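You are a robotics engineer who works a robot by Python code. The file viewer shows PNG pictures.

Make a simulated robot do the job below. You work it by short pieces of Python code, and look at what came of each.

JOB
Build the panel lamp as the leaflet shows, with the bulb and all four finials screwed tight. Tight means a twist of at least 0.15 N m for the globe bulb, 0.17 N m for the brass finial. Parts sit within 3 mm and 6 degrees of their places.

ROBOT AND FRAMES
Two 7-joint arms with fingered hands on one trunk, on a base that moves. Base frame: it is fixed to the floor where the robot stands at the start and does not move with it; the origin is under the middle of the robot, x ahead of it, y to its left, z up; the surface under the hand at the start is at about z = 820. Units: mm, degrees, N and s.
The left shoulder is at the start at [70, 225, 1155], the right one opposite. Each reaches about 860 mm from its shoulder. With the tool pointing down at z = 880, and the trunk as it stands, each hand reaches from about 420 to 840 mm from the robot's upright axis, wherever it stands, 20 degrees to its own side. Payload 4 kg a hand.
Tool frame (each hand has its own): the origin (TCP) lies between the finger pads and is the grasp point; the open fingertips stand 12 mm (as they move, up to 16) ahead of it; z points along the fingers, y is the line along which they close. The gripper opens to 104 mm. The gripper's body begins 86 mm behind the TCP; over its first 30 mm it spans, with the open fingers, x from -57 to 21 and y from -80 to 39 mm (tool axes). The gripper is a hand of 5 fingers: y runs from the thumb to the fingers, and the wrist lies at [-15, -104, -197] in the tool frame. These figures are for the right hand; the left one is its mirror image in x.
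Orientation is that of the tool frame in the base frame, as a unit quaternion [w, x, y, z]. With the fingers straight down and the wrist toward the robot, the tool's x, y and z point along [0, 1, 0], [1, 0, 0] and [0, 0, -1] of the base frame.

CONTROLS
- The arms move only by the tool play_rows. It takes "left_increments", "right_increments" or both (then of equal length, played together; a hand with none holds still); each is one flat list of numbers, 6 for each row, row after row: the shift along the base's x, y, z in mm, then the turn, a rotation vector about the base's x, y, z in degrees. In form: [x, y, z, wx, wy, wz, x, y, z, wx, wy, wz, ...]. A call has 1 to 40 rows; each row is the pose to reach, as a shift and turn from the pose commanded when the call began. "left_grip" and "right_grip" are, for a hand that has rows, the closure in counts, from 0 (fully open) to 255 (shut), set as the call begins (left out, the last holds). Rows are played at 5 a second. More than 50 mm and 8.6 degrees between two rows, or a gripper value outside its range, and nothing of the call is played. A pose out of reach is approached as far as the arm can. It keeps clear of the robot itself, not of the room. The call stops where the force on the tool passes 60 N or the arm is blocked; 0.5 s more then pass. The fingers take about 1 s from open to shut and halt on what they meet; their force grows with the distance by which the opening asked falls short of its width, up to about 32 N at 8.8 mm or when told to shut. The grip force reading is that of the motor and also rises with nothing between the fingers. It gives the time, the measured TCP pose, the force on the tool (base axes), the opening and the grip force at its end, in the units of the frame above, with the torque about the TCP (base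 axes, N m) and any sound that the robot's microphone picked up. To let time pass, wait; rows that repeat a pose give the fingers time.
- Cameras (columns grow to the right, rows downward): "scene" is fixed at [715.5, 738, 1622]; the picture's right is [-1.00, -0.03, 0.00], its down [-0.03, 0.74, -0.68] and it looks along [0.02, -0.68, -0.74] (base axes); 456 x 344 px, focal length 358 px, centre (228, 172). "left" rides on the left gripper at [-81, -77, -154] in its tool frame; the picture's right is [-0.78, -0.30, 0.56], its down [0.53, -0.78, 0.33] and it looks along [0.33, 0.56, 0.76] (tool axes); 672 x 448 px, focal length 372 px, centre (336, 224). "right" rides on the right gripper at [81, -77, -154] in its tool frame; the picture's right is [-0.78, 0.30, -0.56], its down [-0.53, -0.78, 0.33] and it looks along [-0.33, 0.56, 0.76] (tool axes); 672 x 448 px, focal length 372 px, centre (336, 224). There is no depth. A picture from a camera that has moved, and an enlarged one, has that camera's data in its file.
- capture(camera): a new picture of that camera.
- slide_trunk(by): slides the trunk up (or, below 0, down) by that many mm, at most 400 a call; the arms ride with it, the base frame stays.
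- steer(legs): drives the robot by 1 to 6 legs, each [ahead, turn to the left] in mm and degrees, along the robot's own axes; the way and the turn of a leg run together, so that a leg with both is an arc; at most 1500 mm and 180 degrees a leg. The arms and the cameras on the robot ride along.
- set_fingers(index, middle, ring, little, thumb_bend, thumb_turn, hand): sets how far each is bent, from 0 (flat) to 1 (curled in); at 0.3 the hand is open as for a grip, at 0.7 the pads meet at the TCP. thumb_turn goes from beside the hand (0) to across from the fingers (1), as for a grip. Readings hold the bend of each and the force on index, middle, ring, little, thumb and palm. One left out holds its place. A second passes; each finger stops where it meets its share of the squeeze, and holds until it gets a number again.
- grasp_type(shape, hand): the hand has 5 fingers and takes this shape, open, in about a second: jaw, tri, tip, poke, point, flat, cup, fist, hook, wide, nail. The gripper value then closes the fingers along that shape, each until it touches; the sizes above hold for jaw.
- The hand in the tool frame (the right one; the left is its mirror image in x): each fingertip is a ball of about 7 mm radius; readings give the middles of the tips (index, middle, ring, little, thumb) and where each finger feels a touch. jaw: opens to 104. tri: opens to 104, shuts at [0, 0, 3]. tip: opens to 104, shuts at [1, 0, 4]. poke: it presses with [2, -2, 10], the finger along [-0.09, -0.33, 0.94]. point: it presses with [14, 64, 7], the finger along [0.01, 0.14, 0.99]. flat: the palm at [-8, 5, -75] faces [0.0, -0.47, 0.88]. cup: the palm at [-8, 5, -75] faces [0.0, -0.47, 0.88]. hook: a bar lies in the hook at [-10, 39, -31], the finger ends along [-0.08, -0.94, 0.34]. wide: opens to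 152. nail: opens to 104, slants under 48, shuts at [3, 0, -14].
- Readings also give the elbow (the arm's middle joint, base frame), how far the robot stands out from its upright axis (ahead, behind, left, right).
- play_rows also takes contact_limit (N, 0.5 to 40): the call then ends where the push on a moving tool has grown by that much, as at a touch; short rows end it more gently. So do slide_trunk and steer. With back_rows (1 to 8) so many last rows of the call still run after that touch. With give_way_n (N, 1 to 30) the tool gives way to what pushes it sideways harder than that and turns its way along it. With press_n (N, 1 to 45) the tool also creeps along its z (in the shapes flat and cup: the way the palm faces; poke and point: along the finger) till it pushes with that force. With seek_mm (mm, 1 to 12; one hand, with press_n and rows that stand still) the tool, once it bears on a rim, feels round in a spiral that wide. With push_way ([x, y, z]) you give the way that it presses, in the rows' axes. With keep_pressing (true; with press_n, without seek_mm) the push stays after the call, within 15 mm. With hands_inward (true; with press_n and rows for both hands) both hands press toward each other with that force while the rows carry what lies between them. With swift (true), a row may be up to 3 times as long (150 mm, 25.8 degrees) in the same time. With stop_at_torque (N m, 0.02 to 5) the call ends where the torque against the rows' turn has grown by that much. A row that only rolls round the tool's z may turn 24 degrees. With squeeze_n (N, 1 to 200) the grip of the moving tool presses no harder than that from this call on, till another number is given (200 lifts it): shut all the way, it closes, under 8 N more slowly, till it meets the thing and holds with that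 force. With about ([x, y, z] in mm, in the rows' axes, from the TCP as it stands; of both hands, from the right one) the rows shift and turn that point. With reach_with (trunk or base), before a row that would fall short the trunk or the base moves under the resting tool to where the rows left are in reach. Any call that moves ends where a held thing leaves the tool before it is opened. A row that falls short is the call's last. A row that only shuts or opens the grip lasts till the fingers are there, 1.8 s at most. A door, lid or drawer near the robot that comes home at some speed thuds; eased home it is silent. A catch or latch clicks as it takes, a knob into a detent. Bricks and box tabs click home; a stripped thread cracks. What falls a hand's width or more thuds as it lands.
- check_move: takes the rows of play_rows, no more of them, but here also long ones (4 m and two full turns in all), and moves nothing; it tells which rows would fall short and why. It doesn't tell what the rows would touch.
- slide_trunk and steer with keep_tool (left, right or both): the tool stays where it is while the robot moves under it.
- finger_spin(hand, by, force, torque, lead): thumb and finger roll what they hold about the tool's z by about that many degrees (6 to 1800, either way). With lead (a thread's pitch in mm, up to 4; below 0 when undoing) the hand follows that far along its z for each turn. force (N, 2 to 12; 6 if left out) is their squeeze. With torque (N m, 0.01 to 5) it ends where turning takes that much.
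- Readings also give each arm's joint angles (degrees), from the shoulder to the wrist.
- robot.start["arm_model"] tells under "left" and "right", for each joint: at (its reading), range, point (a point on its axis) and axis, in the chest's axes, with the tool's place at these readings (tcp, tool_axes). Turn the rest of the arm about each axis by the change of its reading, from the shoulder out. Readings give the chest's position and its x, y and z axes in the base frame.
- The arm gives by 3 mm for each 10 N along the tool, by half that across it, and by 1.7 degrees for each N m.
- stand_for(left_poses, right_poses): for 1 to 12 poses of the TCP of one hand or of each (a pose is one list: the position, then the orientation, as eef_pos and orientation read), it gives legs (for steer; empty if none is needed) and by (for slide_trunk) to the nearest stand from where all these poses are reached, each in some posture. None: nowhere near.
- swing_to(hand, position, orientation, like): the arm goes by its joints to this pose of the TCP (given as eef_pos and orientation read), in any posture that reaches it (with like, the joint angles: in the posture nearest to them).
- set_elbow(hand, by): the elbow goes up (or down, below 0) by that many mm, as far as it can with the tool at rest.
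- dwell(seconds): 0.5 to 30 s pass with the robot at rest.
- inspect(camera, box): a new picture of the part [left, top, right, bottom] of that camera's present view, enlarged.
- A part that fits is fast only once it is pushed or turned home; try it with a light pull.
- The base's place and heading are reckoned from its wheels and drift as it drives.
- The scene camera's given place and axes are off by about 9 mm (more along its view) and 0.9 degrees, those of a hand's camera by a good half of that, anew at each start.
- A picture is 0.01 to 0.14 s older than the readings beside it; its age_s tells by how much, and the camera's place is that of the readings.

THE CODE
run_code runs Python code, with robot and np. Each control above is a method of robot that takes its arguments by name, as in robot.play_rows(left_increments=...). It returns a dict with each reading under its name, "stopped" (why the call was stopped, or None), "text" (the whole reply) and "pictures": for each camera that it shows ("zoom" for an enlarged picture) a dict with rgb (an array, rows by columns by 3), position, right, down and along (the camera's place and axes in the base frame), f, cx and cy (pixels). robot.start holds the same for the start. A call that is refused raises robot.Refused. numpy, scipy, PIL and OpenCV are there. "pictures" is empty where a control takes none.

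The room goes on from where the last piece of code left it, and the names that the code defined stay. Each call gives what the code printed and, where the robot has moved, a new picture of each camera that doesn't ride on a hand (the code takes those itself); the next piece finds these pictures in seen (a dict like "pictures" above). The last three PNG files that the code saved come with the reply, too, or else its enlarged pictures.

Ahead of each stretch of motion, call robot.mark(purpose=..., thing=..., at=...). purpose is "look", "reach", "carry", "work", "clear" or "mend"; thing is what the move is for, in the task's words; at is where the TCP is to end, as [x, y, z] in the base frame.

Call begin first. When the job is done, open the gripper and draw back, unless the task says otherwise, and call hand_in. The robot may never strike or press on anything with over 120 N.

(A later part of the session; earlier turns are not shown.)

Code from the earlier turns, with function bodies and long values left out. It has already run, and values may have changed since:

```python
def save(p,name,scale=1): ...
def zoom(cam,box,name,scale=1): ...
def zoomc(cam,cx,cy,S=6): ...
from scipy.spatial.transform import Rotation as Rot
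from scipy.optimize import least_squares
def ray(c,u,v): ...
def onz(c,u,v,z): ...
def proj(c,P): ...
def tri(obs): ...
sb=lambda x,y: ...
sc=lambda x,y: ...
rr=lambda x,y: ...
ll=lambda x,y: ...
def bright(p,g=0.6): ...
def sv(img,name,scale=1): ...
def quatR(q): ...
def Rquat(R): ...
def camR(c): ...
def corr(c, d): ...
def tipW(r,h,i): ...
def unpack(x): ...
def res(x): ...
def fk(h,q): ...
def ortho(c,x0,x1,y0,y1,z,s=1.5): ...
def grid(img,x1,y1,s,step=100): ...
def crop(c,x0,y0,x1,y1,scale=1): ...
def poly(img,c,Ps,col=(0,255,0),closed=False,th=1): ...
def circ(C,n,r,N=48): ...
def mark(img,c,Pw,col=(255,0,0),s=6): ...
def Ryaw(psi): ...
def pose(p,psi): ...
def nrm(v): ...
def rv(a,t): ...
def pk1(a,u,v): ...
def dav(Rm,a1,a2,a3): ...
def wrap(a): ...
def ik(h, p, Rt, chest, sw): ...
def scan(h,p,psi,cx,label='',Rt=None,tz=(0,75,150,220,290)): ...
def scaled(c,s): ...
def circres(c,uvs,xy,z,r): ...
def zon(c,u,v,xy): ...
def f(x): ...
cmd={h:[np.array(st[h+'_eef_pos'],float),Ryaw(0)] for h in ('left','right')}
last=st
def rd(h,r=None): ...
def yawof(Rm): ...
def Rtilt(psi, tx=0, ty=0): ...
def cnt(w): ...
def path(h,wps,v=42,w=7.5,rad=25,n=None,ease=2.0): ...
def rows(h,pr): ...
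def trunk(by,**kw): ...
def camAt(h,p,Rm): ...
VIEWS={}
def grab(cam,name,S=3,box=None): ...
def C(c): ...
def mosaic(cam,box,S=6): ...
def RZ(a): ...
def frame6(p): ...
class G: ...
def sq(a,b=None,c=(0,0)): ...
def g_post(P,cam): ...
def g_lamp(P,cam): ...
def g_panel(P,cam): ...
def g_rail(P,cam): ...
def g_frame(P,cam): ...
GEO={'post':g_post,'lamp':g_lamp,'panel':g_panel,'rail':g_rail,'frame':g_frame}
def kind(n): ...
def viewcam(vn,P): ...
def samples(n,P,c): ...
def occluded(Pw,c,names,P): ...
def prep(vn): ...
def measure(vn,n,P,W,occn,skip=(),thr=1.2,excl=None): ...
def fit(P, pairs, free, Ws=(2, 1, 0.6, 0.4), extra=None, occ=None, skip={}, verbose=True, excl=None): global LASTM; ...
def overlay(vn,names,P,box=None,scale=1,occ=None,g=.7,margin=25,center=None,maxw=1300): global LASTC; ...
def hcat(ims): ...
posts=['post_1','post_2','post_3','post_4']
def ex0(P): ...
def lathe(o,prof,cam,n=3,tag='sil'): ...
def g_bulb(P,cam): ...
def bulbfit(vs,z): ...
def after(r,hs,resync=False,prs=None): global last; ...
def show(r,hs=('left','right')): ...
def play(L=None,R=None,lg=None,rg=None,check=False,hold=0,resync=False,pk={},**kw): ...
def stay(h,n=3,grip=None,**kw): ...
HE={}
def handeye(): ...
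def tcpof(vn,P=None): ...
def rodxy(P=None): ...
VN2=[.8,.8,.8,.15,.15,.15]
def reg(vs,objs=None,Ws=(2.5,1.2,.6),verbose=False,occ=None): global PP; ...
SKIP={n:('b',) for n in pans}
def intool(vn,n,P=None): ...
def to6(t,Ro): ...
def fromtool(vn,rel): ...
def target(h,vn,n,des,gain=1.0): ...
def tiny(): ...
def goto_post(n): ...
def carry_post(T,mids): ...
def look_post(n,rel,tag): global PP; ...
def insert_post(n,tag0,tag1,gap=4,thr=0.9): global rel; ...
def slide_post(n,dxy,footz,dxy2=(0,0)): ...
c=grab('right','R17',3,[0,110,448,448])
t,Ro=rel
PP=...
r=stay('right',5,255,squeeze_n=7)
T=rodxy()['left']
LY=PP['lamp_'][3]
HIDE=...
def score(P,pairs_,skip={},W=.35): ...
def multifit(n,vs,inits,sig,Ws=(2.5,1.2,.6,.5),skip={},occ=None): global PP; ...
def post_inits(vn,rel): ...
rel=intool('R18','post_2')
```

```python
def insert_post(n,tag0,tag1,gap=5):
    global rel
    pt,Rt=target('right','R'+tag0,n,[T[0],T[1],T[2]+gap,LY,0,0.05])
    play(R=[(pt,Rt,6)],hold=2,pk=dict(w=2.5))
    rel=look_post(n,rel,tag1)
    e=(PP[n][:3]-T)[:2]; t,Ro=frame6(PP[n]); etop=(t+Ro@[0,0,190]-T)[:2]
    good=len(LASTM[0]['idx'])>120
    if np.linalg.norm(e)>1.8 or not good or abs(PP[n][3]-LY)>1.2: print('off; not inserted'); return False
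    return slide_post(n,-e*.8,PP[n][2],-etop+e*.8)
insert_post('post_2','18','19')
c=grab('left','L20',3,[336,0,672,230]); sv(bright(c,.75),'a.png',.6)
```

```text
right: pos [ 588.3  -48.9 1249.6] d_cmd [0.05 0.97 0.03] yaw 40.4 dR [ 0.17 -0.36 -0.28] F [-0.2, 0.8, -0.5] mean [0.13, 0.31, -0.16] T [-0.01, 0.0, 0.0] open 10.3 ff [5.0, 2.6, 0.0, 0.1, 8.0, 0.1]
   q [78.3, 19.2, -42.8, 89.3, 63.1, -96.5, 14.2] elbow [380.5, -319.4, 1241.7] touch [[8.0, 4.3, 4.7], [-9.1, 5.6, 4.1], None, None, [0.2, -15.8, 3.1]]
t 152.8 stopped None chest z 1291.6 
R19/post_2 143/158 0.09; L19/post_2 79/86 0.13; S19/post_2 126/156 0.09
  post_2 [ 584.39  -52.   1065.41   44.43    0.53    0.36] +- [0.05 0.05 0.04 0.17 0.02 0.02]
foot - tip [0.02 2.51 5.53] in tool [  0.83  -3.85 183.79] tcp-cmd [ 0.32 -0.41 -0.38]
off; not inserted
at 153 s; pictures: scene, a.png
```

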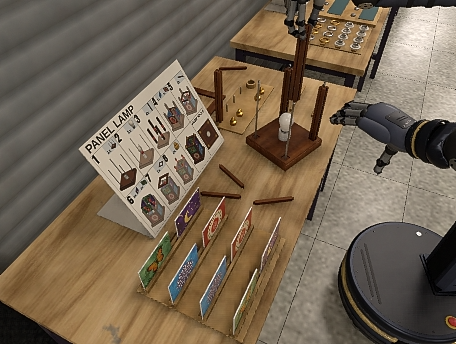

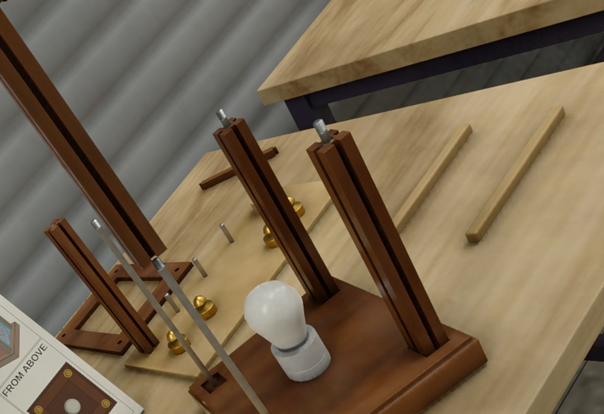

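```python
def trim_post(n,tag1,gap=3):
    global rel
    e=PP[n][:3]-T
    play(R=[(cmd['right'][0]-[e[0]*.9,e[1]*.9,e[2]-gap],None,2.5)],hold=2)
    rel=look_post(n,rel,tag1)
    e=(PP[n][:3]-T)[:2]; t,Ro=frame6(PP[n]); etop=(t+Ro@[0,0,190]-T)[:2]
    good=len(LASTM[0]['idx'])>120
    if np.linalg.norm(e)>1.5 or not good or abs(PP[n][3]-LY)>1.2: print('off; not inserted'); return False
    return slide_post(n,-e*.8,PP[n][2],-etop+e*.8)
trim_post('post_2','20')
c=grab('left','L21',3,[336,0,672,230]); sv(bright(c,.75),'a.png',.6)
```

```text
right: pos [ 587.1  -51.6 1245.6] d_cmd [-1.13  0.52 -1.43] yaw 40.4 dR [ 0.17 -0.36 -0.28] F [0.5, -0.1, 0.7] mean [-0.09, 0.27, -0.22] T [0.0, -0.01, -0.02] open 10.3 ff [5.0, 2.7, 0.0, 0.1, 8.1, 0.0]
   q [77.9, 19.5, -42.8, 89.6, 63.1, -96.4, 14.1] elbow [384.3, -323.5, 1241.6] touch [[8.8, 3.6, 4.5], [-9.2, 6.0, 4.5], None, None, [0.0, -15.3, 3.0]]
t 154.1 stopped None chest z 1291.6 
R20/post_2 144/158 0.09; L20/post_2 80/87 0.09; S20/post_2 126/156 0.07
  post_2 [ 584.36  -53.84 1063.01   44.6     0.54    0.38] +- [0.05 0.04 0.04 0.17 0.02 0.02]
foot - tip [-0.01  0.66  3.14] in tool [  0.83  -3.89 183.75] tcp-cmd [ 0.32  0.01 -0.29]
right: pos [ 588.2  -52.8 1230. ] d_cmd [-0.04 -0.15  0.1 ] yaw 40.4 dR [ 0.17 -0.36 -0.28] F [0.0, 0.0, -0.3] mean None T [0.02, 0.01, -0.01] open 10.3 ff [5.0, 2.7, 0.0, 0.0, 8.1, 0.0]
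   q [75.8, 20.3, -43.1, 91.0, 62.3, -95.1, 14.0] elbow [376.9, -329.0, 1229.6] touch [[8.1, 4.5, 3.9], [-8.7, 5.9, 3.8], None, None, [0.3, -14.4, 2.7]]
t 156.2 stopped None chest z 1291.6 
right: pos [ 587.4  -51.  1031.4] d_cmd [ 0.42 -0.01  0.01] yaw 40.4 dR [ 0.17 -0.36 -0.28] F [0.6, -0.6, 1.5] mean None T [0.03, 0.0, -0.01] open 9.8 ff [6.2, 3.2, 0.0, 0.0, 9.8, 0.0]
   q [53.6, 24.6, -49.7, 95.1, 49.8, -76.0, 11.0] elbow [324.3, -351.7, 1124.4] touch [[7.6, 5.0, 4.0], [-8.5, 6.2, 3.7], None, None, [-0.2, -14.6, 3.2]]
t 165.7 stopped stopped in row 17 (right hand): the force on the tool changed by as much as was asked; the commanded pose now lies on the row's line, as far along as the tool got chest z 1291.5 
foot z about 847.6507679185406
at 166 s; pictures: scene, a.png
```

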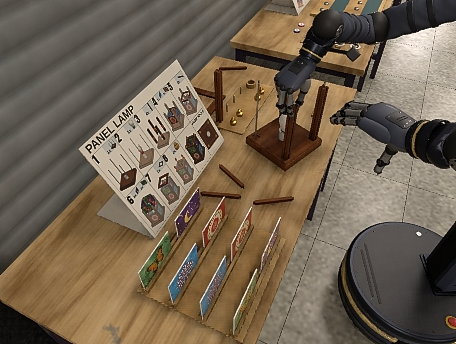

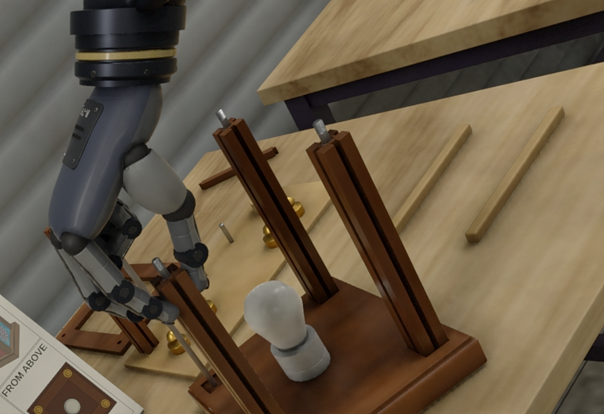

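```python
goto_post('post_1')
c=grab('right','R22',3,[0,110,448,448]); sv(bright(c,.75),'a.png',.5)
reg(['R22'],['post_1'],verbose=True)
rel=intool('R22','post_1'); t,Ro=rel; print('top in tool',t+Ro@[0,0,196.7],yawof(tcpof('R22')[1]))
grab('scene','S22',6,[250,60,326,172]); grab('left','L22',3,[336,0,672,230]); reg(['L22'],['lamp_','post_3','post_4'],occ=['lamp_','post_3','post_4','post_2'])
PP=fit(PP,[('S22','post_2'),('L22','post_2'),('S22','lamp_')],{'post_2':[.5,.5,3,3,.1,.1],'lamp_':[2,2,0,2,0,0]},Ws=(2,1.2,.6),skip=SKIP)
```

```text
right: pos [ 587.5  -50.3 1030.7] d_cmd [ 0.52  0.69 -0.69] yaw 40.4 dR [ 0.17 -0.36 -0.28] F [0.3, -0.1, -0.1] mean [0.02, 0.03, 0.38] T [0.01, 0.0, 0.02] open 36.3 ff [0.0, 0.0, 0.0, 0.1, 0.0, 0.1]
   q [53.6, 24.6, -49.7, 95.1, 49.7, -75.9, 11.0] elbow [324.3, -351.7, 1124.4] 
t 167.5 stopped None chest z 1291.6 
16 rows: ['every row is in reach']
right: pos [ 798.5 -254.1 1013.2] d_cmd [-0.95 -0.33  0.7 ] yaw -22.7 dR [-0.25 -0.03 -0.28] F [0.4, -0.1, -0.4] mean [0.69, -0.24, -0.24] T [0.02, 0.0, 0.01] open 36.3 ff [0.0, 0.0, 0.0, 0.0, 0.0, 0.1]
   q [73.7, 9.3, -45.8, 26.3, 24.3, -61.2, 37.7] elbow [390.0, -264.3, 1213.0] 
t 171.2 stopped None chest z 1291.6 
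R22/post_1 154/158 0.05
  v_R22 [-0.69  0.37 -0.2   0.03  0.04  0.1 ] +- [0.23 0.25 0.46 0.07 0.07 0.09]
top in tool [ -1.83  -0.07 -11.03] -22.778943322846846
S22/post_2 130/138 0.08; L22/post_2 102/106 0.12; S22/lamp_ 143/187 0.20
  post_2 [584.24 -54.53 847.37  45.07   0.04   0.  ] +- [0.1  0.18 0.08 0.28 0.06 0.03]
  lamp_ [ 583.1  -146.48  850.93   44.35   -0.      0.06] +- [0.06 0.08 0.05]
at 171 s; pictures: scene, a.png
```

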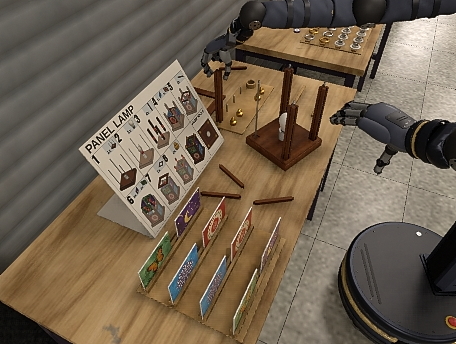

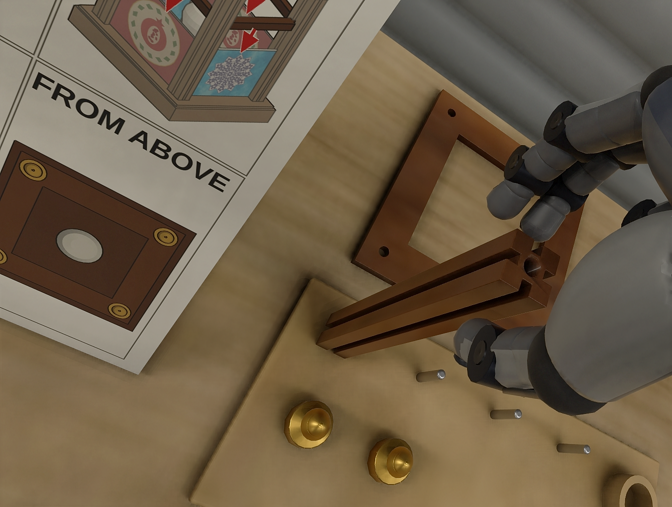

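```python
robot.mark(purpose='reach',thing='post',at=[798.5,-254.5,1012])
Rm=tcpof('R22')[1]
r=play(R=[(cmd['right'][0]+Rm@[-1.5,0,0],None,5)],rg=255,squeeze_n=10,hold=3,pk=dict(ease=.3))
T=rodxy()['far']; LY=PP['lamp_'][3]
def look_post(n,rel,tag,multi=False):
    global PP
    u=float(proj(viewcam('S1',PP),T)[0]-VIEWS['S1']['cx'])/6+228
    grab('right','R'+tag,3,[0,130,448,448]); grab('left','L'+tag,3,[336,0,672,230]); grab('scene','S'+tag,6,[u-40,0,u+36,112])
    reg(['R'+tag,'L'+tag],['lamp_']+[q for q in posts if q!=n and q not in HIDE])
    ini=post_inits('R'+tag,rel) if multi else [fromtool('R'+tag,rel)]
    multifit(n,[v+tag for v in 'RLS'],ini,[4,4,3,3,2,2],Ws=(3,2,1.2,.6,.5))
    print('foot - tip',PP[n][:3]-T,'in tool',intool('R'+tag,n)[0],'tcp-cmd',tcpof('R'+tag)[0]-cmd['right'][0])
    return intool('R'+tag,n)
if min(r['right_finger forces'][i] for i in (0,1,4))>1:
    carry_post(T,[([760,-235,1200],0),([715,-195,1285],25)])
    HIDE=[]
    rel=look_post('post_1',rel,'23',True)
    sv(hcat([overlay(v,['post_1','lamp_'],PP,center=(T+[0,0,20],45),maxw=350) for v in ('R23','S23','L23')]),'a.png')
```

```text
right: pos [ 798.1 -254.1 1012.9] d_cmd [-0.77  1.05  0.39] yaw -22.7 dR [-0.25 -0.03 -0.28] F [-0.3, 0.0, 0.7] mean [-0.08, -0.13, 0.04] T [0.02, -0.01, -0.02] open 11.7 ff [3.8, 2.2, 0.1, 0.1, 7.3, 0.1]
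   q [73.4, 9.8, -45.8, 27.1, 24.3, -61.5, 37.7] elbow [385.6, -267.2, 1211.1] touch [[8.7, 6.9, 3.0], [-9.2, 7.8, 4.6], None, None, [-0.3, -9.2, 2.4]]
t 172.5 stopped None chest z 1291.6 
15 rows: ['every row is in reach']
right: pos [ 674.  -147.  1255.4] d_cmd [-1.34  0.53 -0.6 ] yaw 44.4 dR [ 0.02 -0.26 -0.55] F [-0.9, 0.0, -0.8] mean [-0.34, -0.62, -0.41] T [0.04, 0.03, -0.05] open 11.4 ff [5.1, 3.7, 0.0, 0.0, 16.7, 0.1]
   q [82.1, 20.1, -35.8, 64.3, 64.1, -94.1, -13.5] elbow [382.8, -329.1, 1262.2] touch [[8.9, 7.2, 3.4], [-8.8, 7.9, 3.5], None, None, [0.0, -8.6, 1.6]]
t 176.0 stopped None chest z 1289.3 
R23/post_1 141/158 0.07; L23/post_1 63/64 0.24; S23/post_1 137/156 0.12
  post_1 [ 669.72 -146.57 1071.11   47.52    0.4     1.08] +- [0.05 0.05 0.04 0.18 0.02 0.02]
foot - tip [-5.63  0.96 11.34] in tool [  4.98  -3.14 184.08] tcp-cmd [-0.19  0.16 -0.8 ]
at 176 s; pictures: scene, a.png
```

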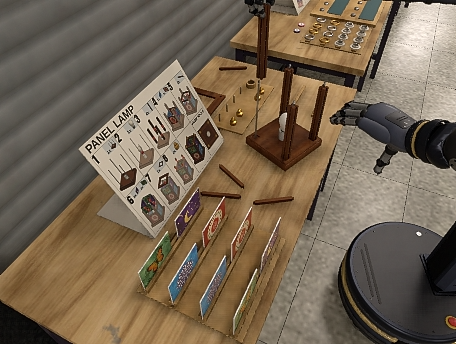

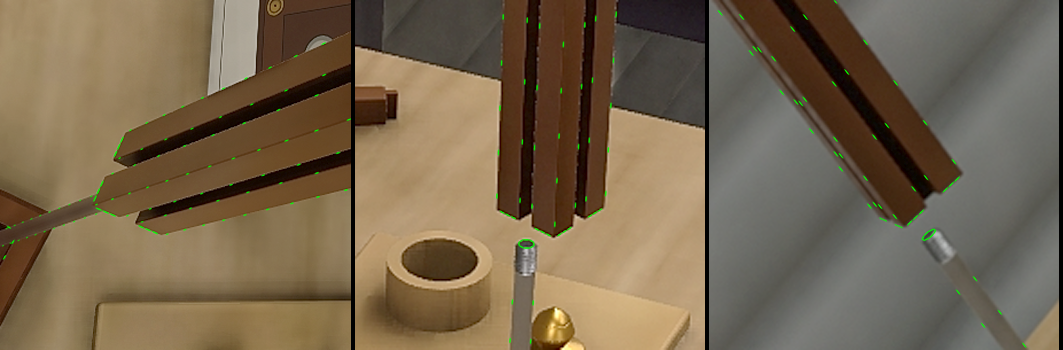

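```python
ok=insert_post('post_1','23','24')
if ok is False and abs(PP['post_1'][3]-LY)<1.2 and np.linalg.norm((PP['post_1'][:3]-T)[:2])<5: ok=trim_post('post_1','25')
c=grab('left','L26',3,[336,0,672,230]); sv(bright(c,.75),'a.png',.6)
```

```text
right: pos [ 676.9 -146.3 1248.9] d_cmd [-0.77  1.02 -0.83] yaw 41.5 dR [-0.07  0.12 -0.25] F [0.1, 0.7, -0.1] mean [0.09, -0.2, -0.3] T [-0.02, -0.01, 0.01] open 11.4 ff [5.2, 3.7, 0.1, 0.0, 16.8, 0.1]
   q [81.1, 20.4, -36.4, 66.3, 62.0, -93.0, -10.4] elbow [380.0, -329.2, 1257.5] touch [[9.2, 7.3, 4.1], [-9.0, 8.1, 3.9], None, None, [-0.1, -9.4, 1.0]]
t 177.3 stopped None chest z 1289.3 
R24/post_1 145/158 0.10; L24/post_1 63/65 0.20; S24/post_1 137/156 0.20
  post_1 [ 674.52 -147.66 1065.26   44.08    0.06    0.27] +- [0.05 0.05 0.04 0.18 0.02 0.02]
foot - tip [-0.82 -0.13  5.49] in tool [  4.89  -3.08 183.88] tcp-cmd [-0.32 -0.11 -0.52]
right: pos [ 679.2 -147.7 1229.6] d_cmd [ 0.87 -0.48 -0.64] yaw 41.5 dR [-0.07  0.12 -0.25] F [-0.5, -0.4, -0.4] mean None T [0.02, 0.01, 0.01] open 10.9 ff [5.6, 4.1, 0.0, 0.1, 18.2, 0.0]
   q [78.6, 21.1, -36.5, 67.8, 61.5, -91.6, -10.5] elbow [380.4, -330.0, 1245.7] touch [[9.6, 7.0, 4.1], [-8.7, 7.9, 3.8], None, None, [-0.2, -9.4, 2.3]]
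t 179.5 stopped None chest z 1289.3 
right: pos [ 678.1 -147.5 1031.5] d_cmd [ 0.49 -0.52  0.04] yaw 41.5 dR [-0.07  0.12 -0.25] F [0.0, 0.4, 1.7] mean None T [0.03, 0.03, 0.02] open 10.6 ff [5.7, 3.7, 0.1, 0.0, 19.8, 0.0]
   q [56.7, 23.6, -38.4, 72.7, 55.8, -73.9, -14.5] elbow [337.3, -347.1, 1133.4] touch [[7.6, 7.9, 3.8], [-8.8, 6.9, 2.8], None, None, [-0.1, -10.2, 1.9]]
t 189.1 stopped stopped in row 17 (right hand): the force on the tool changed by as much as was asked; the commanded pose now lies on the row's line, as far along as the tool got chest z 1289.3 
foot z about 847.6187586000688
at 189 s; pictures: scene, a.png
```

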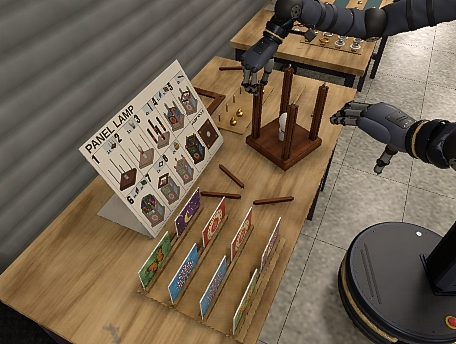

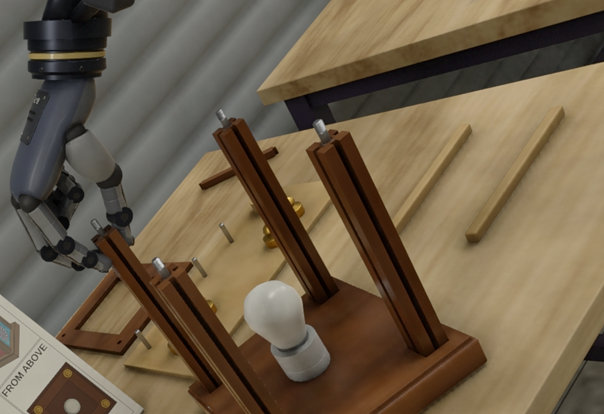

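```python
c=viewcam('S0',PP)
ends={'A':[(568+750,90+900),(712+750,218+900)],'B':[(456+750,254+900),(695+750,274+900)],'C':[(771+750,311+900),(1012+750,285+900)]}
for k,e in ends.items():
    a,b=[onz(c,u,v,834) for u,v in e]; d=b-a
    PP['rail_'+k]=np.array(list((a+b)[:2]/2)+[822,wrap(np.degrees(np.arctan2(d[1],d[0]))-90),0,0]); print(k,PP['rail_'+k],np.linalg.norm(d))
c=viewcam('L6',PP); a,b=[onz(c,u/.9,v/.9,834) for u,v in ((302,275),(414,221))]; d=b-a
PP['rail_D']=np.array(list((a+b)[:2]/2)+[822,wrap(np.degrees(np.arctan2(d[1],d[0]))-90),0,0]); print(PP['rail_D'],np.linalg.norm(d))
PP['rail']=np.array([109,10,12,117,3.])
prs=[(v,'rail_'+k) for k in 'ABC' for v in ('S0','L0','L1','R9')]+[('L6','rail_D'),('R6','rail_D'),('S12','rail_D')]
fr={'rail':[2,1,1,2,.5]}; fr.update({'rail_'+k:[4,4,3,3,0,0] for k in 'ABCD'})
PP=fit(PP,prs,fr,Ws=(3,2,1.2,.7),extra=lambda P:[(P['rail_'+k][2]-P['rail_A'][2])/.05 for k in 'BCD'])
PP['frame_'][2]=PP['rail_A'][2]; PP['frame'][:2]=[158,98]
PP=fit(PP,[(v,'frame_') for v in ('R4','R6','R7','R12','R17','R22')],{'frame_':[4,4,.3,2,0,0],'frame':[3,3,2,.5]},Ws=(4,3,2,1.2,.7),occ=['frame_'])
sv(hcat([overlay('R6',['frame_'],PP,maxw=700),overlay('R9',['rail_A','rail_B','rail_C'],PP,maxw=700)]),'a.png')
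```

```text
A [747.79  10.14 822.    41.71   0.     0.  ] 112.39980394400986
B [775.    83.38 822.    85.96   0.     0.  ] 114.41579419206228
C [625.61  98.42 822.    99.94   0.     0.  ] 114.8652263104792
[ 757.99 -598.35  822.     95.1     0.      0.  ] 112.52063773406854
S0/rail_A 61/64 0.11; L0/rail_A 31/65 0.25; L1/rail_A 33/65 0.76; R9/rail_A 24/62 0.64; S0/rail_B 67/67 0.12; L0/rail_B 28/66 0.28; L1/rail_B 40/64 0.46; R9/rail_B 30/65 0.87; S0/rail_C 67/67 0.10; L0/rail_C 39/72 0.32; L1/rail_C 37/65 0.16; R9/rail_C 26/65 0.70; L6/rail_D 55/66 0.26; R6/rail_D 25/65 0.46
  rail [107.49   9.26  11.07 116.27   2.55] +- [0.1  0.09 0.1  0.1  0.08]
  rail_A [747.6    7.92 823.07  41.2    0.     0.  ] +- [0.06 0.08 0.1  0.06]
  rail_B [775.12  83.47 823.07  85.73   0.     0.  ] +- [0.06 0.06 0.1  0.06]
  rail_C [625.57  98.32 823.1  100.29   0.     0.  ] +- [0.06 0.06 0.1  0.06]
  rail_D [ 760.36 -599.66  823.06   96.22    0.      0.  ] +- [0.12 0.16 0.11 0.18]
R4/frame_ 158/192 0.10; R6/frame_ 155/188 0.07; R7/frame_ 112/156 0.11; R12/frame_ 167/186 0.09; R17/frame_ 115/192 0.09; R22/frame_ 100/192 0.14
  frame_ [ 888.76 -365.65  820.24  -22.89    0.      0.  ] +- [0.04 0.02 0.11 0.01]
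  frame [159.79 103.89   7.18   3.58] +- [0.06 0.06 0.1  0.02]
at 189 s; pictures: a.png
```

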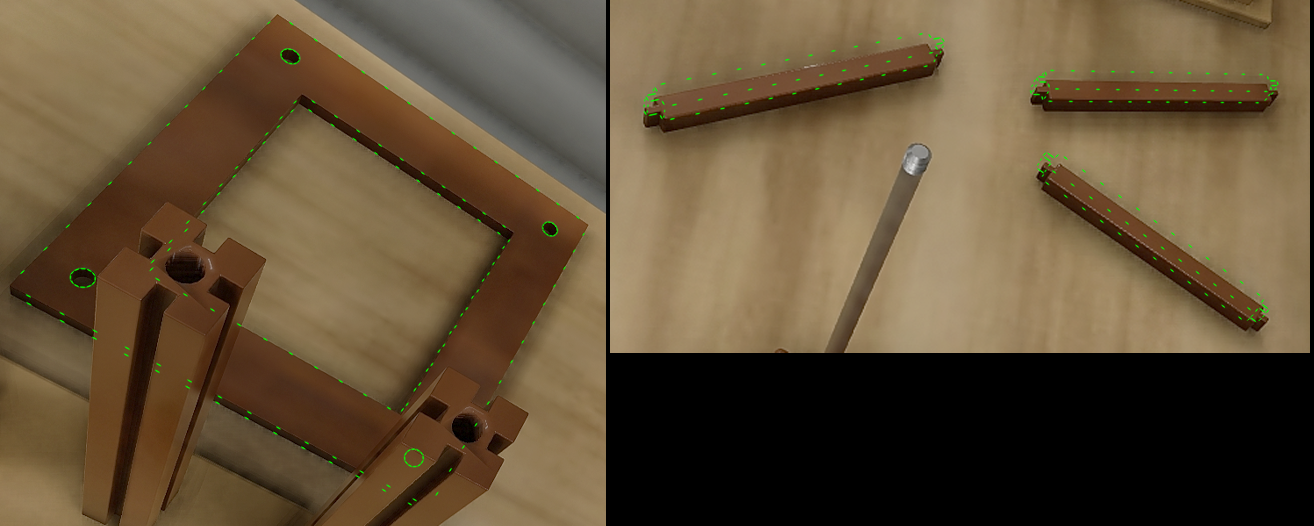

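```python
c=viewcam('S0',PP)
for k,e in ends.items():
    a,b=[onz(c,u,v,830.3) for u,v in e]; d=b-a
    PP['rail_'+k]=np.array(list((a+b)[:2]/2)+[820.3,wrap(np.degrees(np.arctan2(d[1],d[0]))-90),0,0])
c=viewcam('L6',PP); a,b=[onz(c,u/.9,v/.9,830.3) for u,v in ((302,275),(414,221))]; d=b-a
PP['rail_D']=np.array(list((a+b)[:2]/2)+[820.3,wrap(np.degrees(np.arctan2(d[1],d[0]))-90),0,0])
PP['rail']=np.array([108.5,10,10,117,3.])
prs=[(v,'rail_'+k) for k in 'ABC' for v in ('S0','L0','L1','R9','R5')]+[('L6','rail_D'),('R6','rail_D')]
fr={'rail':[2,1,1,2,.5]}; fr.update({'rail_'+k:[4,4,1,3,0,0] for k in 'ABCD'})
PP=fit(PP,prs,fr,Ws=(3,2,1.2,.7),extra=lambda P:[(P['rail_'+k][2]-P['rail_A'][2])/.05 for k in 'BCD'])
def best(h,p,psi,stand,tz):
    x,y,a=stand; q=RZ(-a)@(np.array(p,float)-[x,y,0]); b=-99
    for sw in (20,40,60,80):
        r=ik(h,q,Ryaw(psi-a),np.array([0,0,1155.+tz]),sw)
        if r is not None: b=max(b,r[1])
    return b
tasks=[('left',[910,324,905],[-23]),('left',[910,324,1000],[-23]),('left',[644,273,905],[-23]),('left',[644,273,1100],[-23]),('left',[748,8,832],[41,-139]),('left',[775,83,832],[86,-94]),('left',[626,98,832],[100,-80]),
('left',[537,-100,1145],[-45.6]),('left',[537,-100,930],[-45.6]),('left',[629,-193,1145],[-45.6]),('left',[629,-193,930],[-45.6]),('left',[629,-101,1145],[-135.6]),('left',[629,-101,930],[-135.6]),('left',[537,-192,1145],[-135.6]),('left',[537,-192,930],[-135.6]),
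('right',[760,-600,832],[96,-84]),('right',[828,-340,832],[-23]),('right',[537,-192,1060],[44.4]),('right',[629,-193,1060],[134.4]),('right',[491,-145,1070],[0,45,90]),('right',[584,-55,1070],[0,45,90]),('right',[750,-241,838],[-23,0,45])]
for stand in ((170,0,0),(170,50,0),(150,0,-10),(200,60,0),(140,-40,-10),(170,0,-15),(150,30,-20),(130,-60,0)):
    print(stand,'u',round(.9205*stand[0]-.3907*stand[1]),[int(max(best(h,p,ps,stand,tz) for ps in pss for tz in ((135,) if h=='left' else (0,135)))) for h,p,pss in tasks])
sv(overlay('R9',['rail_A','rail_B','rail_C'],PP,maxw=700),'a.png')
```

```text
S0/rail_A 62/65 0.08; L0/rail_A 60/66 0.12; L1/rail_A 62/65 0.21; R9/rail_A 62/62 0.09; R5/rail_A 58/66 0.05; S0/rail_B 67/67 0.06; L0/rail_B 66/66 0.13; L1/rail_B 59/64 0.17; R9/rail_B 60/65 0.11; R5/rail_B 47/64 0.09; S0/rail_C 66/67 0.14; L0/rail_C 65/69 0.20; L1/rail_C 62/65 0.08; R9/rail_C 62/65 0.11; R5/rail_C 65/65 0.08; L6/rail_D 55/66 0.21; R6/rail_D 43/65 0.04
  rail [107.71   9.51  11.11 116.86   2.64] +- [0.06 0.05 0.06 0.06 0.04]
  rail_A [747.72   4.89 819.42  41.26   0.     0.  ] +- [0.04 0.03 0.06 0.03]
  rail_B [775.46  80.57 819.4   85.68   0.     0.  ] +- [0.04 0.03 0.06 0.03]
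  rail_C [625.14  95.36 819.43 100.31   0.     0.  ] +- [0.03 0.03 0.06 0.03]
  rail_D [ 763.35 -606.61  819.43   95.87    0.      0.  ] +- [0.09 0.11 0.07 0.12]
(170, 0, 0) u 156 [27, 42, 29, 18, 24, 36, 49, 20, 27, 21, 21, 27, 25, 16, 16, 33, 62, 4, 20, 10, 29, 66]
(170, 50, 0) u 137 [35, 48, 27, 16, 15, 31, 50, 25, 29, 12, 12, 18, 16, 7, 6, 39, 60, 7, 16, 12, 28, 70]
(150, 0, -10) u 138 [37, 49, 27, 16, 26, 46, 45, 15, 23, 33, 34, 29, 39, 30, 29, 29, 51, 15, 16, 21, 41, 59]
(200, 60, 0) u 161 [51, 61, 21, 9, 15, 37, 45, 22, 26, 10, 11, 19, 17, 6, 6, 37, 66, 3, 17, 7, 22, 63]
(140, -40, -10) u 144 [17, 37, 32, 21, 27, 41, 47, 11, 19, 37, 40, 28, 41, 36, 35, 34, 46, 16, 18, 24, 44, 54]
(170, 0, -15) u 156 [53, 62, 21, 10, 33, 57, 38, 9, 17, 32, 40, 33, 46, 37, 36, 29, 46, 15, 16, 22, 41, 54]
(150, 30, -20) u 126 [54, 63, 20, 9, 32, 58, 38, 12, 20, 32, 41, 33, 46, 38, 38, -99, 34, 24, 11, 30, 42, 46]
(130, -60, 0) u 143 [-99, -99, 41, 31, 30, 14, 58, 19, 26, 31, 31, 23, 30, 25, 24, 30, 51, 10, 21, 18, 41, 60]
at 189 s; pictures: a.png
```

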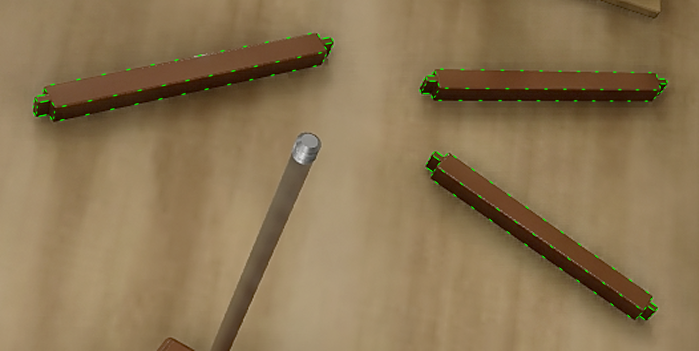

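```python
c=camAt('right',[470,-430,1150],Rtilt(52,-25)); print(c['position'],{k:proj(c,v).round() for k,v in rodxy().items()},proj(c,[583,-148,850]).round())
q=RZ(10)@np.array([470-150,-430+13,1150.]); print(q); scan('right',q,0,0,Rt=Rtilt(62,-25),tz=(135,))
robot.mark(purpose='clear',thing='post',at=[float(v) for v in q])
p0=cmd['right'][0]
Rw=[(p0+[0,0,65],None,30),([560,-240,1140],Rtilt(50,-10)),(q,Rtilt(62,-25))]
if play(R=Rw,check=True):
    stay('right',2,cnt(38)); play(R=Rw,hold=1)
c=grab('right','R27',3,[0,0,448,300]); sv(bright(c,.75),'a.png',.7)
grab('scene','S27',6,[240,55,335,175]); grab('left','L27',3,[336,0,672,230])
```

```text
[ 323.14 -486.41 1257.03] {'far': array([297., 143.]), 'left': array([218.,  78.]), 'near': array([164.,  97.]), 'right': array([269., 179.])} [167. 234.]
[ 387.55 -355.1  1150.  ]
r            [ 388. -355. 1150.]           0 |  20-130(30)
13 rows: ['every row is in reach']
right: pos [ 676.5 -146.7 1030.7] d_cmd [-1.11  0.28 -0.76] yaw 41.5 dR [-0.07  0.12 -0.25] F [0.5, 0.2, 0.5] mean [0.28, 0.1, 0.73] T [-0.03, 0.0, 0.01] open 38.7 ff [0.1, 0.1, 0.0, 0.0, 0.1, 0.1]
   q [56.6, 23.7, -38.4, 72.9, 55.8, -73.8, -14.5] elbow [336.4, -343.3, 1137.3] 
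t 190.6 stopped None chest z 1289.3 
right: pos [ 386.3 -354.1 1149.8] d_cmd [-1.25  1.   -0.2 ] yaw 61.6 dR [-0.13 -0.18 -0.52] F [0.2, 0.4, -0.2] mean None T [-0.02, 0.01, 0.0] open 38.6 ff [0.0, 0.0, 0.1, 0.0, 0.0, 0.0]
   q [-4.7, 51.6, 38.3, 114.2, 111.6, -89.8, -43.9] elbow [68.8, -488.7, 1094.1] 
t 193.6 stopped None chest z 1290.7
at 194 s; pictures: scene, a.png
```

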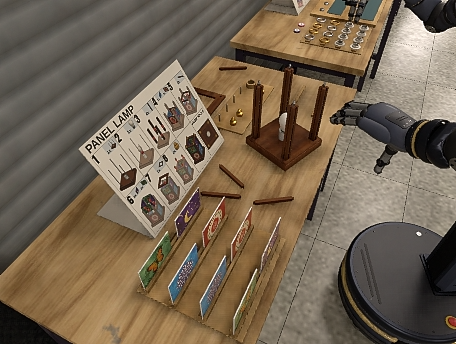

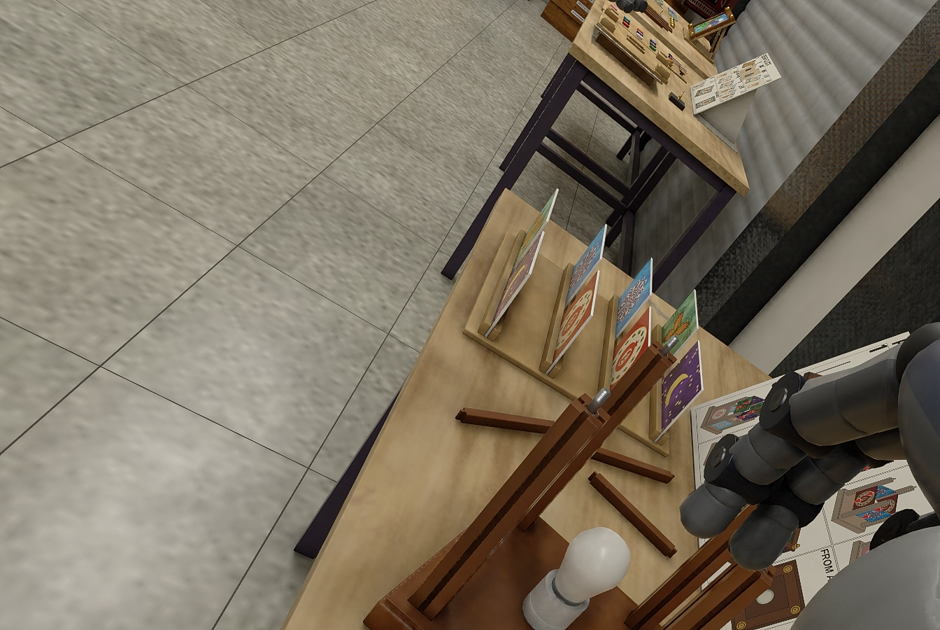

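```python
for n in posts: SKIP[n]=('b',)
LAMP=['lamp_']+posts
reg(['R27','L27'],LAMP)
fr={n:[.5,.5,1,3,.15,.15] for n in posts}; fr['lamp_']=[1,1,0,1,0,0]; fr['v_R27']=(VN2,[0]*6); fr['v_L27']=(VN2,[0]*6)
PP=fit(PP,[(v,n) for v in ('S27','L27','R27') for n in LAMP],fr,Ws=(2,1.2,.6),skip=SKIP)
print(rodxy())
robot.mark(purpose='reach',thing='red panel',at=[718,228,905])
r=robot.steer(legs=[[151,-10]]); last=r
for h in cmd: cmd[h]=list(rd(h))
show(r); print(r['robot x, y, heading'],r['chest position'],r['chest axes'])
```

```text
S27/lamp_ 49/79 0.06; S27/post_1 134/138 0.06; S27/post_2 131/138 0.08; S27/post_3 132/137 0.05; S27/post_4 123/133 0.08; L27/lamp_ 58/97 0.07; L27/post_1 114/127 0.21; L27/post_2 97/107 0.10; L27/post_3 126/136 0.10; L27/post_4 124/136 0.08; R27/lamp_ 51/94 0.14; R27/post_1 72/134 0.11; R27/post_2 112/119 0.25; R27/post_3 128/137 0.13; R27/post_4 37/71 0.05
  post_1 [ 675.11 -147.66  847.33   41.85   -0.02    0.02] +- [0.1  0.16 0.09 0.27 0.06 0.04]
  post_2 [584.28 -54.63 847.29  45.2    0.04  -0.02] +- [0.1  0.19 0.07 0.24 0.06 0.03]
  post_3 [ 491.08 -146.08  847.4    43.82   -0.02    0.01] +- [0.08 0.17 0.07 0.22 0.05 0.03]
  post_4 [ 582.03 -238.67  847.36   45.73    0.      0.01] +- [0.11 0.22 0.08 0.25 0.07 0.04]
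  lamp_ [ 583.08 -146.54  850.93   44.37   -0.      0.06] +- [0.05 0.06 0.04]
  v_R27 [-0.16 -0.19 -0.49  0.11 -0.    0.05] +- [0.26 0.39 0.25 0.04 0.03 0.03]
  v_L27 [ 0.19 -0.35 -0.28 -0.05  0.04  0.01] +- [0.28 0.24 0.24 0.02 0.03 0.02]
{'far': array([ 675.32, -147.55, 1059.77]), 'left': array([ 584.32,  -54.53, 1059.87]), 'near': array([ 491.31, -145.53, 1059.98]), 'right': array([ 582.3 , -238.55, 1059.88])}
left: pos [ 668.   113.9 1159.4] d_cmd [0. 0. 0.] yaw -67.7 dR [0. 0. 0.] F [-0.4, 0.2, -0.4] mean None T [0.04, -0.01, -0.02] open 103.9 ff [0.1, 0.1, 0.0, 0.0, 0.2, 0.0]
   q [26.2, 50.2, -3.2, 116.9, 92.0, -71.4, -23.6] elbow [407.0, 423.5, 1108.6] 
right: pos [ 469.9 -429.4 1149.9] d_cmd [0. 0. 0.] yaw 51.8 dR [0. 0. 0.] F [-0.5, 0.1, 0.2] mean None T [-0.01, -0.04, -0.03] open 38.6 ff [0.0, 0.0, 0.0, 0.0, 0.0, 0.1]
   q [-4.6, 51.7, 38.1, 114.1, 111.6, -89.8, -43.9] elbow [134.7, -507.6, 1093.7] 
t 195.6 stopped None chest z 1290.1 
[149.4, -11.8, -9.7] [149.5, -13.7, 1290.1] [[0.9853, -0.1711, 0.0009], [0.1711, 0.9853, -0.0001], [-0.0009, 0.0002, 1.0]]
at 196 s; pictures: scene
```

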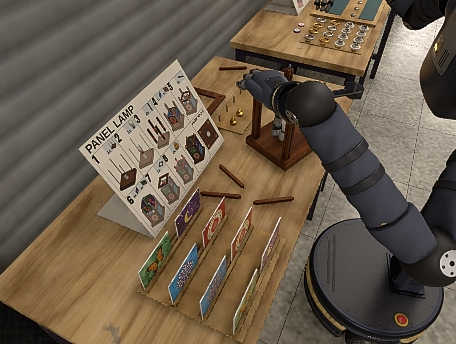

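```python
grab('right','R28',3,[50,0,400,330]); grab('left','L28',3,[300,0,672,448])
sv(hcat([overlay('R28',LAMP,PP,maxw=800),overlay('L28',LAMP,PP,maxw=800)]),'a.png')
```

```text
at 196 s; pictures: a.png
```

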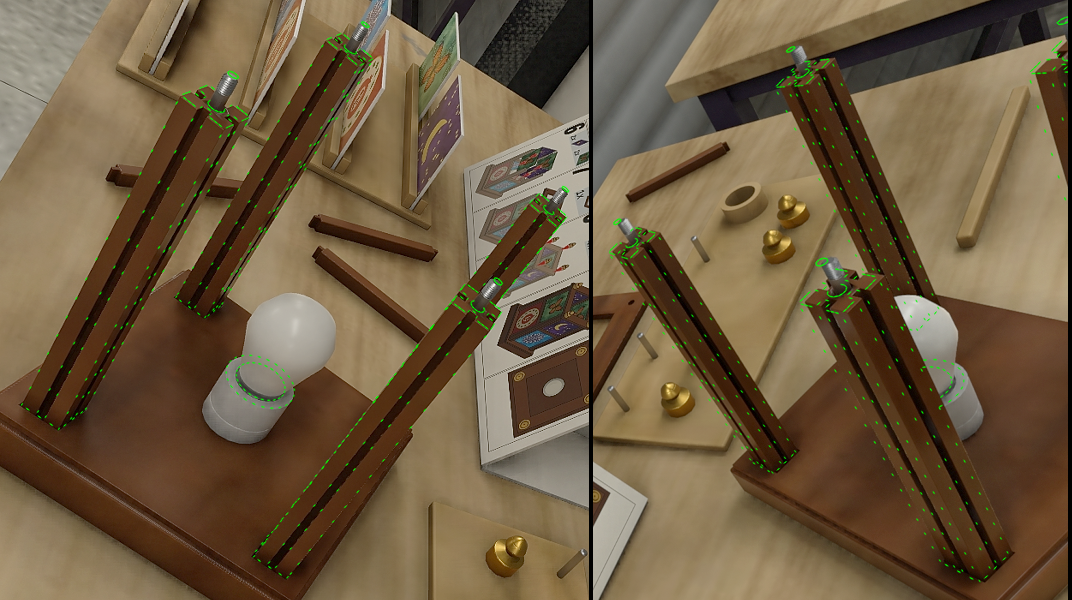

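```python
PP['bulb_']=np.array([583.1,-146.55,922.3,0,0,0.])
_g_bulb=GEO['bulb']
def g_bulb2(P,cam):
    o=_g_bulb(P,cam); o.cylocc([0,0],22,-14,14); o.cylocc([0,0],16,-38,21); return o
GEO['bulbo']=g_bulb2; PP['bulbo_']=PP['bulb_'].copy()
OCC=LAMP+['bulbo_']
Pq=dict(PP)
for v,ob in (('R28',LAMP+['rail_B','panel_red2','panel_moonF']),('L28',LAMP+['rail_D'])):
    Pq=fit(Pq,[(v,n) for n in ob],{'v_'+v:([4,4,4,.5,.5,.5],[0]*6)},Ws=(4,3,2,1.2,.6),occ=OCC,skip=SKIP)
piv=np.array([583,-147,0.])
def f(x):
    o=[]
    for v in ('R28','L28'):
        a=viewcam(v,Pq); b=viewcam(v,PP); Rz=RZ(x[2])
        o+=list((Rz@(a['position']-piv)+piv+[x[0],x[1],0]-b['position'])/.6)+list(np.degrees(Rot.from_matrix(Rz@camR(a)@camR(b).T).as_rotvec())/.1)
    return o
s=least_squares(f,[0,0,0]); print(s.x,np.round(s.fun,1))
def apply_drift(x):
    Rz=RZ(x[2])
    for k in list(PP):
        if '_' in k and kind(k) in GEO:
            q=np.array(PP[k],float); q[:3]=Rz@(q[:3]-piv)+piv+[x[0],x[1],0]; q[3]+=x[2]; PP[k]=q
    a=viewcam('S1',PP); c=VIEWS['S1']; R0_=camR(c)
    PP['cam_scene']=np.concatenate([R0_.T@(Rz@(a['position']-piv)+piv+[x[0],x[1],0]-c['position']),np.degrees(Rot.from_matrix(R0_.T@Rz@camR(a)).as_rotvec())])
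handeye()
apply_drift(s.x)
HEdata={h:[] for h in cmd}
for vn,c in VIEWS.items():
    if 'tcp' in c and 'v_'+vn in PP:
        p,Rm=c['tcp'];cc=viewcam(vn,PP);HEdata[c['cam']].append((Rm.T@(cc['position']-p),Rm.T@camR(cc)))
for vn in list(VIEWS):
    if vn not in ('S1','R28','L28','L0','R0'): VIEWS.pop(vn); PP.pop('v_'+vn,None)
reg(['R28','L28'],LAMP,verbose=True,occ=OCC)
print(PP['lamp_'],PP['panel_red3'],PP['cam_scene'])
```

```text
R28/lamp_ 52/68 0.11; R28/post_1 68/73 0.10; R28/post_2 130/137 0.09; R28/post_3 131/136 0.06; R28/post_4 134/138 0.13; R28/rail_B 58/65 0.06; R28/panel_red2 52/52 0.06; R28/panel_moonF 57/60 0.12
  v_R28 [ 0.43 -0.11  0.1   0.05 -0.01  0.03] +- [0.09 0.1  0.11 0.01 0.01 0.01]
L28/lamp_ 33/44 0.06; L28/post_1 128/136 0.08; L28/post_2 129/138 0.13; L28/post_3 16/16 0.04; L28/post_4 112/121 0.12; L28/rail_D 59/66 0.27
  v_L28 [-2.38  0.99  0.98  0.07  0.07 -0.06] +- [0.1  0.08 0.1  0.01 0.01 0.01]
[-1.47 -0.1   0.09] [-1.  -1.   0.5  0.5 -0.1  1.1  1.   1.   0.7 -0.7  0.7  0.3]
left 16 [ -82.07  -81.53 -154.61] [0.44 0.16 0.32] [0.02 0.09 0.05]
right 20 [  83.92  -83.43 -159.95] [0.91 0.71 0.71] [0.09 0.04 0.09]
R28/lamp_ 53/68 0.10; R28/post_1 68/73 0.10; R28/post_2 130/137 0.09; R28/post_3 131/136 0.06; R28/post_4 134/138 0.13
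  v_R28 [ 0.21  0.18 -0.78  0.1  -0.08 -0.02] +- [0.15 0.15 0.12 0.02 0.02 0.01]
L28/lamp_ 34/44 0.07; L28/post_1 128/136 0.08; L28/post_2 129/138 0.14; L28/post_3 16/16 0.04; L28/post_4 112/121 0.13
  v_L28 [-0.83  0.2  -0.19  0.    0.01 -0.1 ] +- [0.13 0.12 0.11 0.01 0.02 0.01]
[ 581.61 -146.64  850.93   44.46   -0.      0.06] [711.46 243.95 916.56 -22.85  -0.05   0.01] [-1.62 -0.98  2.79  0.67 -0.75 -0.17]
at 196 s; pictures: none, as the robot has not moved
```

```python
def handeye():
    for h in ('left','right'):
        ts=[a for a,b in HEdata[h]];Rs=[b for a,b in HEdata[h]]
        HE[h]=(np.mean(ts,0),Rot.from_matrix(Rs).mean().as_matrix())
NAMES={'red':'red panel','blue':'blue panel','moon':'moon panel','green':'butterfly panel'}
def pname(n): return [v for k,v in NAMES.items() if k in n][0]
def panel_grasp(n,off=14,depth=10):
    q=PP[n]; return np.array(q[:3])-off*Ryaw(q[3])[:,0]-[0,0,depth],q[3]
n='panel_red3'; g,psi=panel_grasp(n)
robot.mark(purpose='reach',thing=pname(n),at=[float(v) for v in g])
Lw=[(g+[-10,-20,130],psi-5),(g+[0,0,50],psi),(g,psi,20)]
if play(L=Lw,check=True):
    r=robot.grasp_type(shape='tri',hand='left'); after(r,['left'])
    r=play(L=Lw,lg=cnt(30),hold=2); print(r['left_fingertips'])
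    c=grab('left','L29',3,[224,0,672,448]); sv(bright(c,.75),'a.png',.6)
    reg(['L29'],['panel_red3','panel_red2','rail_B','rail_A','rail_C'],verbose=True)
    t,Ro=intool('L29',n); print(t,np.degrees(Rot.from_matrix(Ro).as_rotvec()),yawof(tcpof('L29')[1]))
```

```text
13 rows: ['every row is in reach']
left: pos [ 671.1  114.1 1159.4] d_cmd [3.1 0.2 0. ] yaw -67.6 dR [-0.13  0.09 -0.03] F [-0.6, 0.2, 0.5] mean None T [0.02, -0.05, -0.01] open 102.3 ff [0.0, 0.1, 0.0, 0.1, 0.1, 0.1]
   q [26.2, 50.2, -3.2, 116.9, 92.0, -71.4, -23.6] elbow [407.0, 423.5, 1108.6] 
t 196.5 stopped None chest z 1290.3 
left: pos [707.9 229.  907. ] d_cmd [ 1.88 -2.05  0.44] yaw -22.8 dR [-0.13  0.19  0.01] F [-0.2, 0.7, 0.4] mean [0.2, -0.02, 0.24] T [0.01, -0.01, -0.01] open 30.3 ff [0.1, 0.0, 0.1, 0.1, 0.0, 0.1]
   q [7.8, 50.7, -15.1, 106.3, 45.1, -59.9, 10.6] elbow [345.5, 436.4, 1079.7] 
t 199.7 stopped None chest z 1290.3 
[[-7.6, 21.9, 4.2], [8.2, 21.9, 5.2], [25.3, -6.3, -54.6], [36.0, -8.2, -60.5], [0.3, -22.6, 2.8]]
L29/panel_red3 37/60 0.11; L29/panel_red2 42/54 0.19; L29/rail_B 64/65 0.09; L29/rail_A 44/44 0.19; L29/rail_C 27/27 0.04
  v_L29 [ 0.48  0.82 -0.05  0.02 -0.01 -0.04] +- [0.23 0.15 0.17 0.03 0.05 0.02]
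[ 12.54  -3.29 -11.01] [-127.09 -127.26    0.35] -22.76940027315547
at 200 s; pictures: scene, a.png
```

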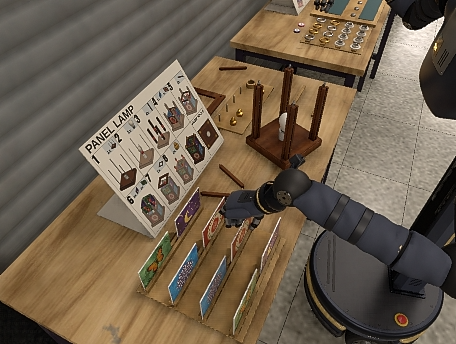

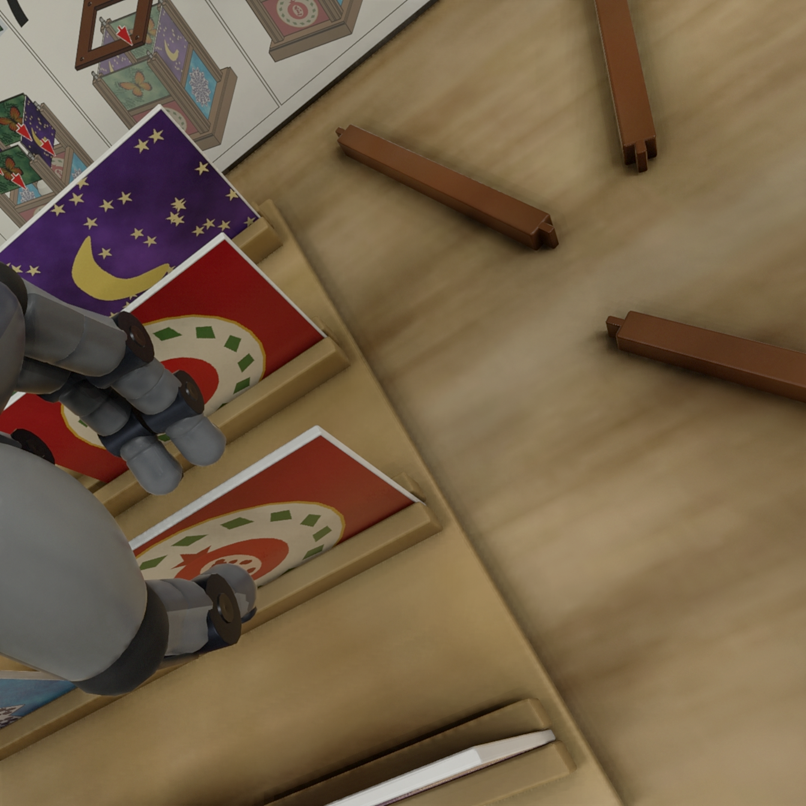

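```python
def sync(h,vn,k=.8):
    cmd[h][0]=cmd[h][0]+k*(tcpof(vn)[0]-cmd[h][0])
sync('left','L29')
p,Rm=tcpof('L29'); d=Rm@np.array([t[0]-14,t[1]+0.3,0])
r=play(L=[(cmd['left'][0]+d,None,5)],lg=cnt(16),hold=0,pk=dict(ease=.5))
r=stay('left',4,255,squeeze_n=12); print(r['left_fingertips'])
c=grab('left','L30',3,[224,110,672,448]); sv(bright(c,.75),'a.png',.6)
reg(['L30'],['panel_red2','rail_B','rail_A','rail_C'],verbose=True)
PP=fit(PP,[('L30',n)],{n:[2,2,.2,2,.2,2]},Ws=(2,1,.5),skip=SKIP)
rel=intool('L30',n); print(rel[0])
```

```text
left: pos [704.7 229.  906.1] d_cmd [-0.87 -1.87  0.28] yaw -22.8 dR [-0.13  0.19  0.01] F [0.0, -0.2, -0.3] mean None T [0.04, 0.03, 0.03] open 19.8 ff [0.1, 0.1, 0.0, 0.1, 0.0, 0.0]
   q [7.0, 51.0, -14.8, 107.0, 44.9, -59.8, 11.0] elbow [345.8, 436.7, 1082.2] 
t 200.6 stopped None chest z 1290.3 
left: pos [705.  228.9 906. ] d_cmd [-0.57 -1.97  0.18] yaw -22.8 dR [-0.13  0.19  0.01] F [0.5, -0.2, -0.2] mean [-0.02, -0.22, 0.21] T [-0.01, -0.01, 0.0] open 0.1 ff [4.5, 6.9, 0.0, 0.1, 11.4, 0.0]
   q [7.0, 51.0, -14.8, 107.0, 45.0, -59.8, 11.0] elbow [345.8, 436.7, 1082.2] touch [[-8.5, 0.9, 3.9], [8.6, 0.6, 3.6], None, None, [-0.2, -1.9, 3.2]]
t 202.4 stopped None chest z 1290.3 
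[[-7.7, 6.9, 3.0], [9.4, 5.9, 3.8], [25.4, -6.9, -63.0], [36.2, -7.7, -67.1], [0.1, -7.3, 3.2]]
L30/panel_red2 35/54 0.11; L30/rail_B 28/28 0.08; L30/rail_C 28/29 0.04
  v_L30 [ 0.16  0.7   0.57 -0.04  0.07  0.02] +- [0.42 0.3  0.29 0.06 0.1  0.04]
L30/panel_red3 43/57 0.10
  panel_red3 [711.58 244.03 916.56 -22.88  -0.15   0.68] +- [0.14 0.14 0.2  0.2  0.15 0.53]
[ 14.17  -0.65 -11.87]
at 202 s; pictures: scene, a.png
```

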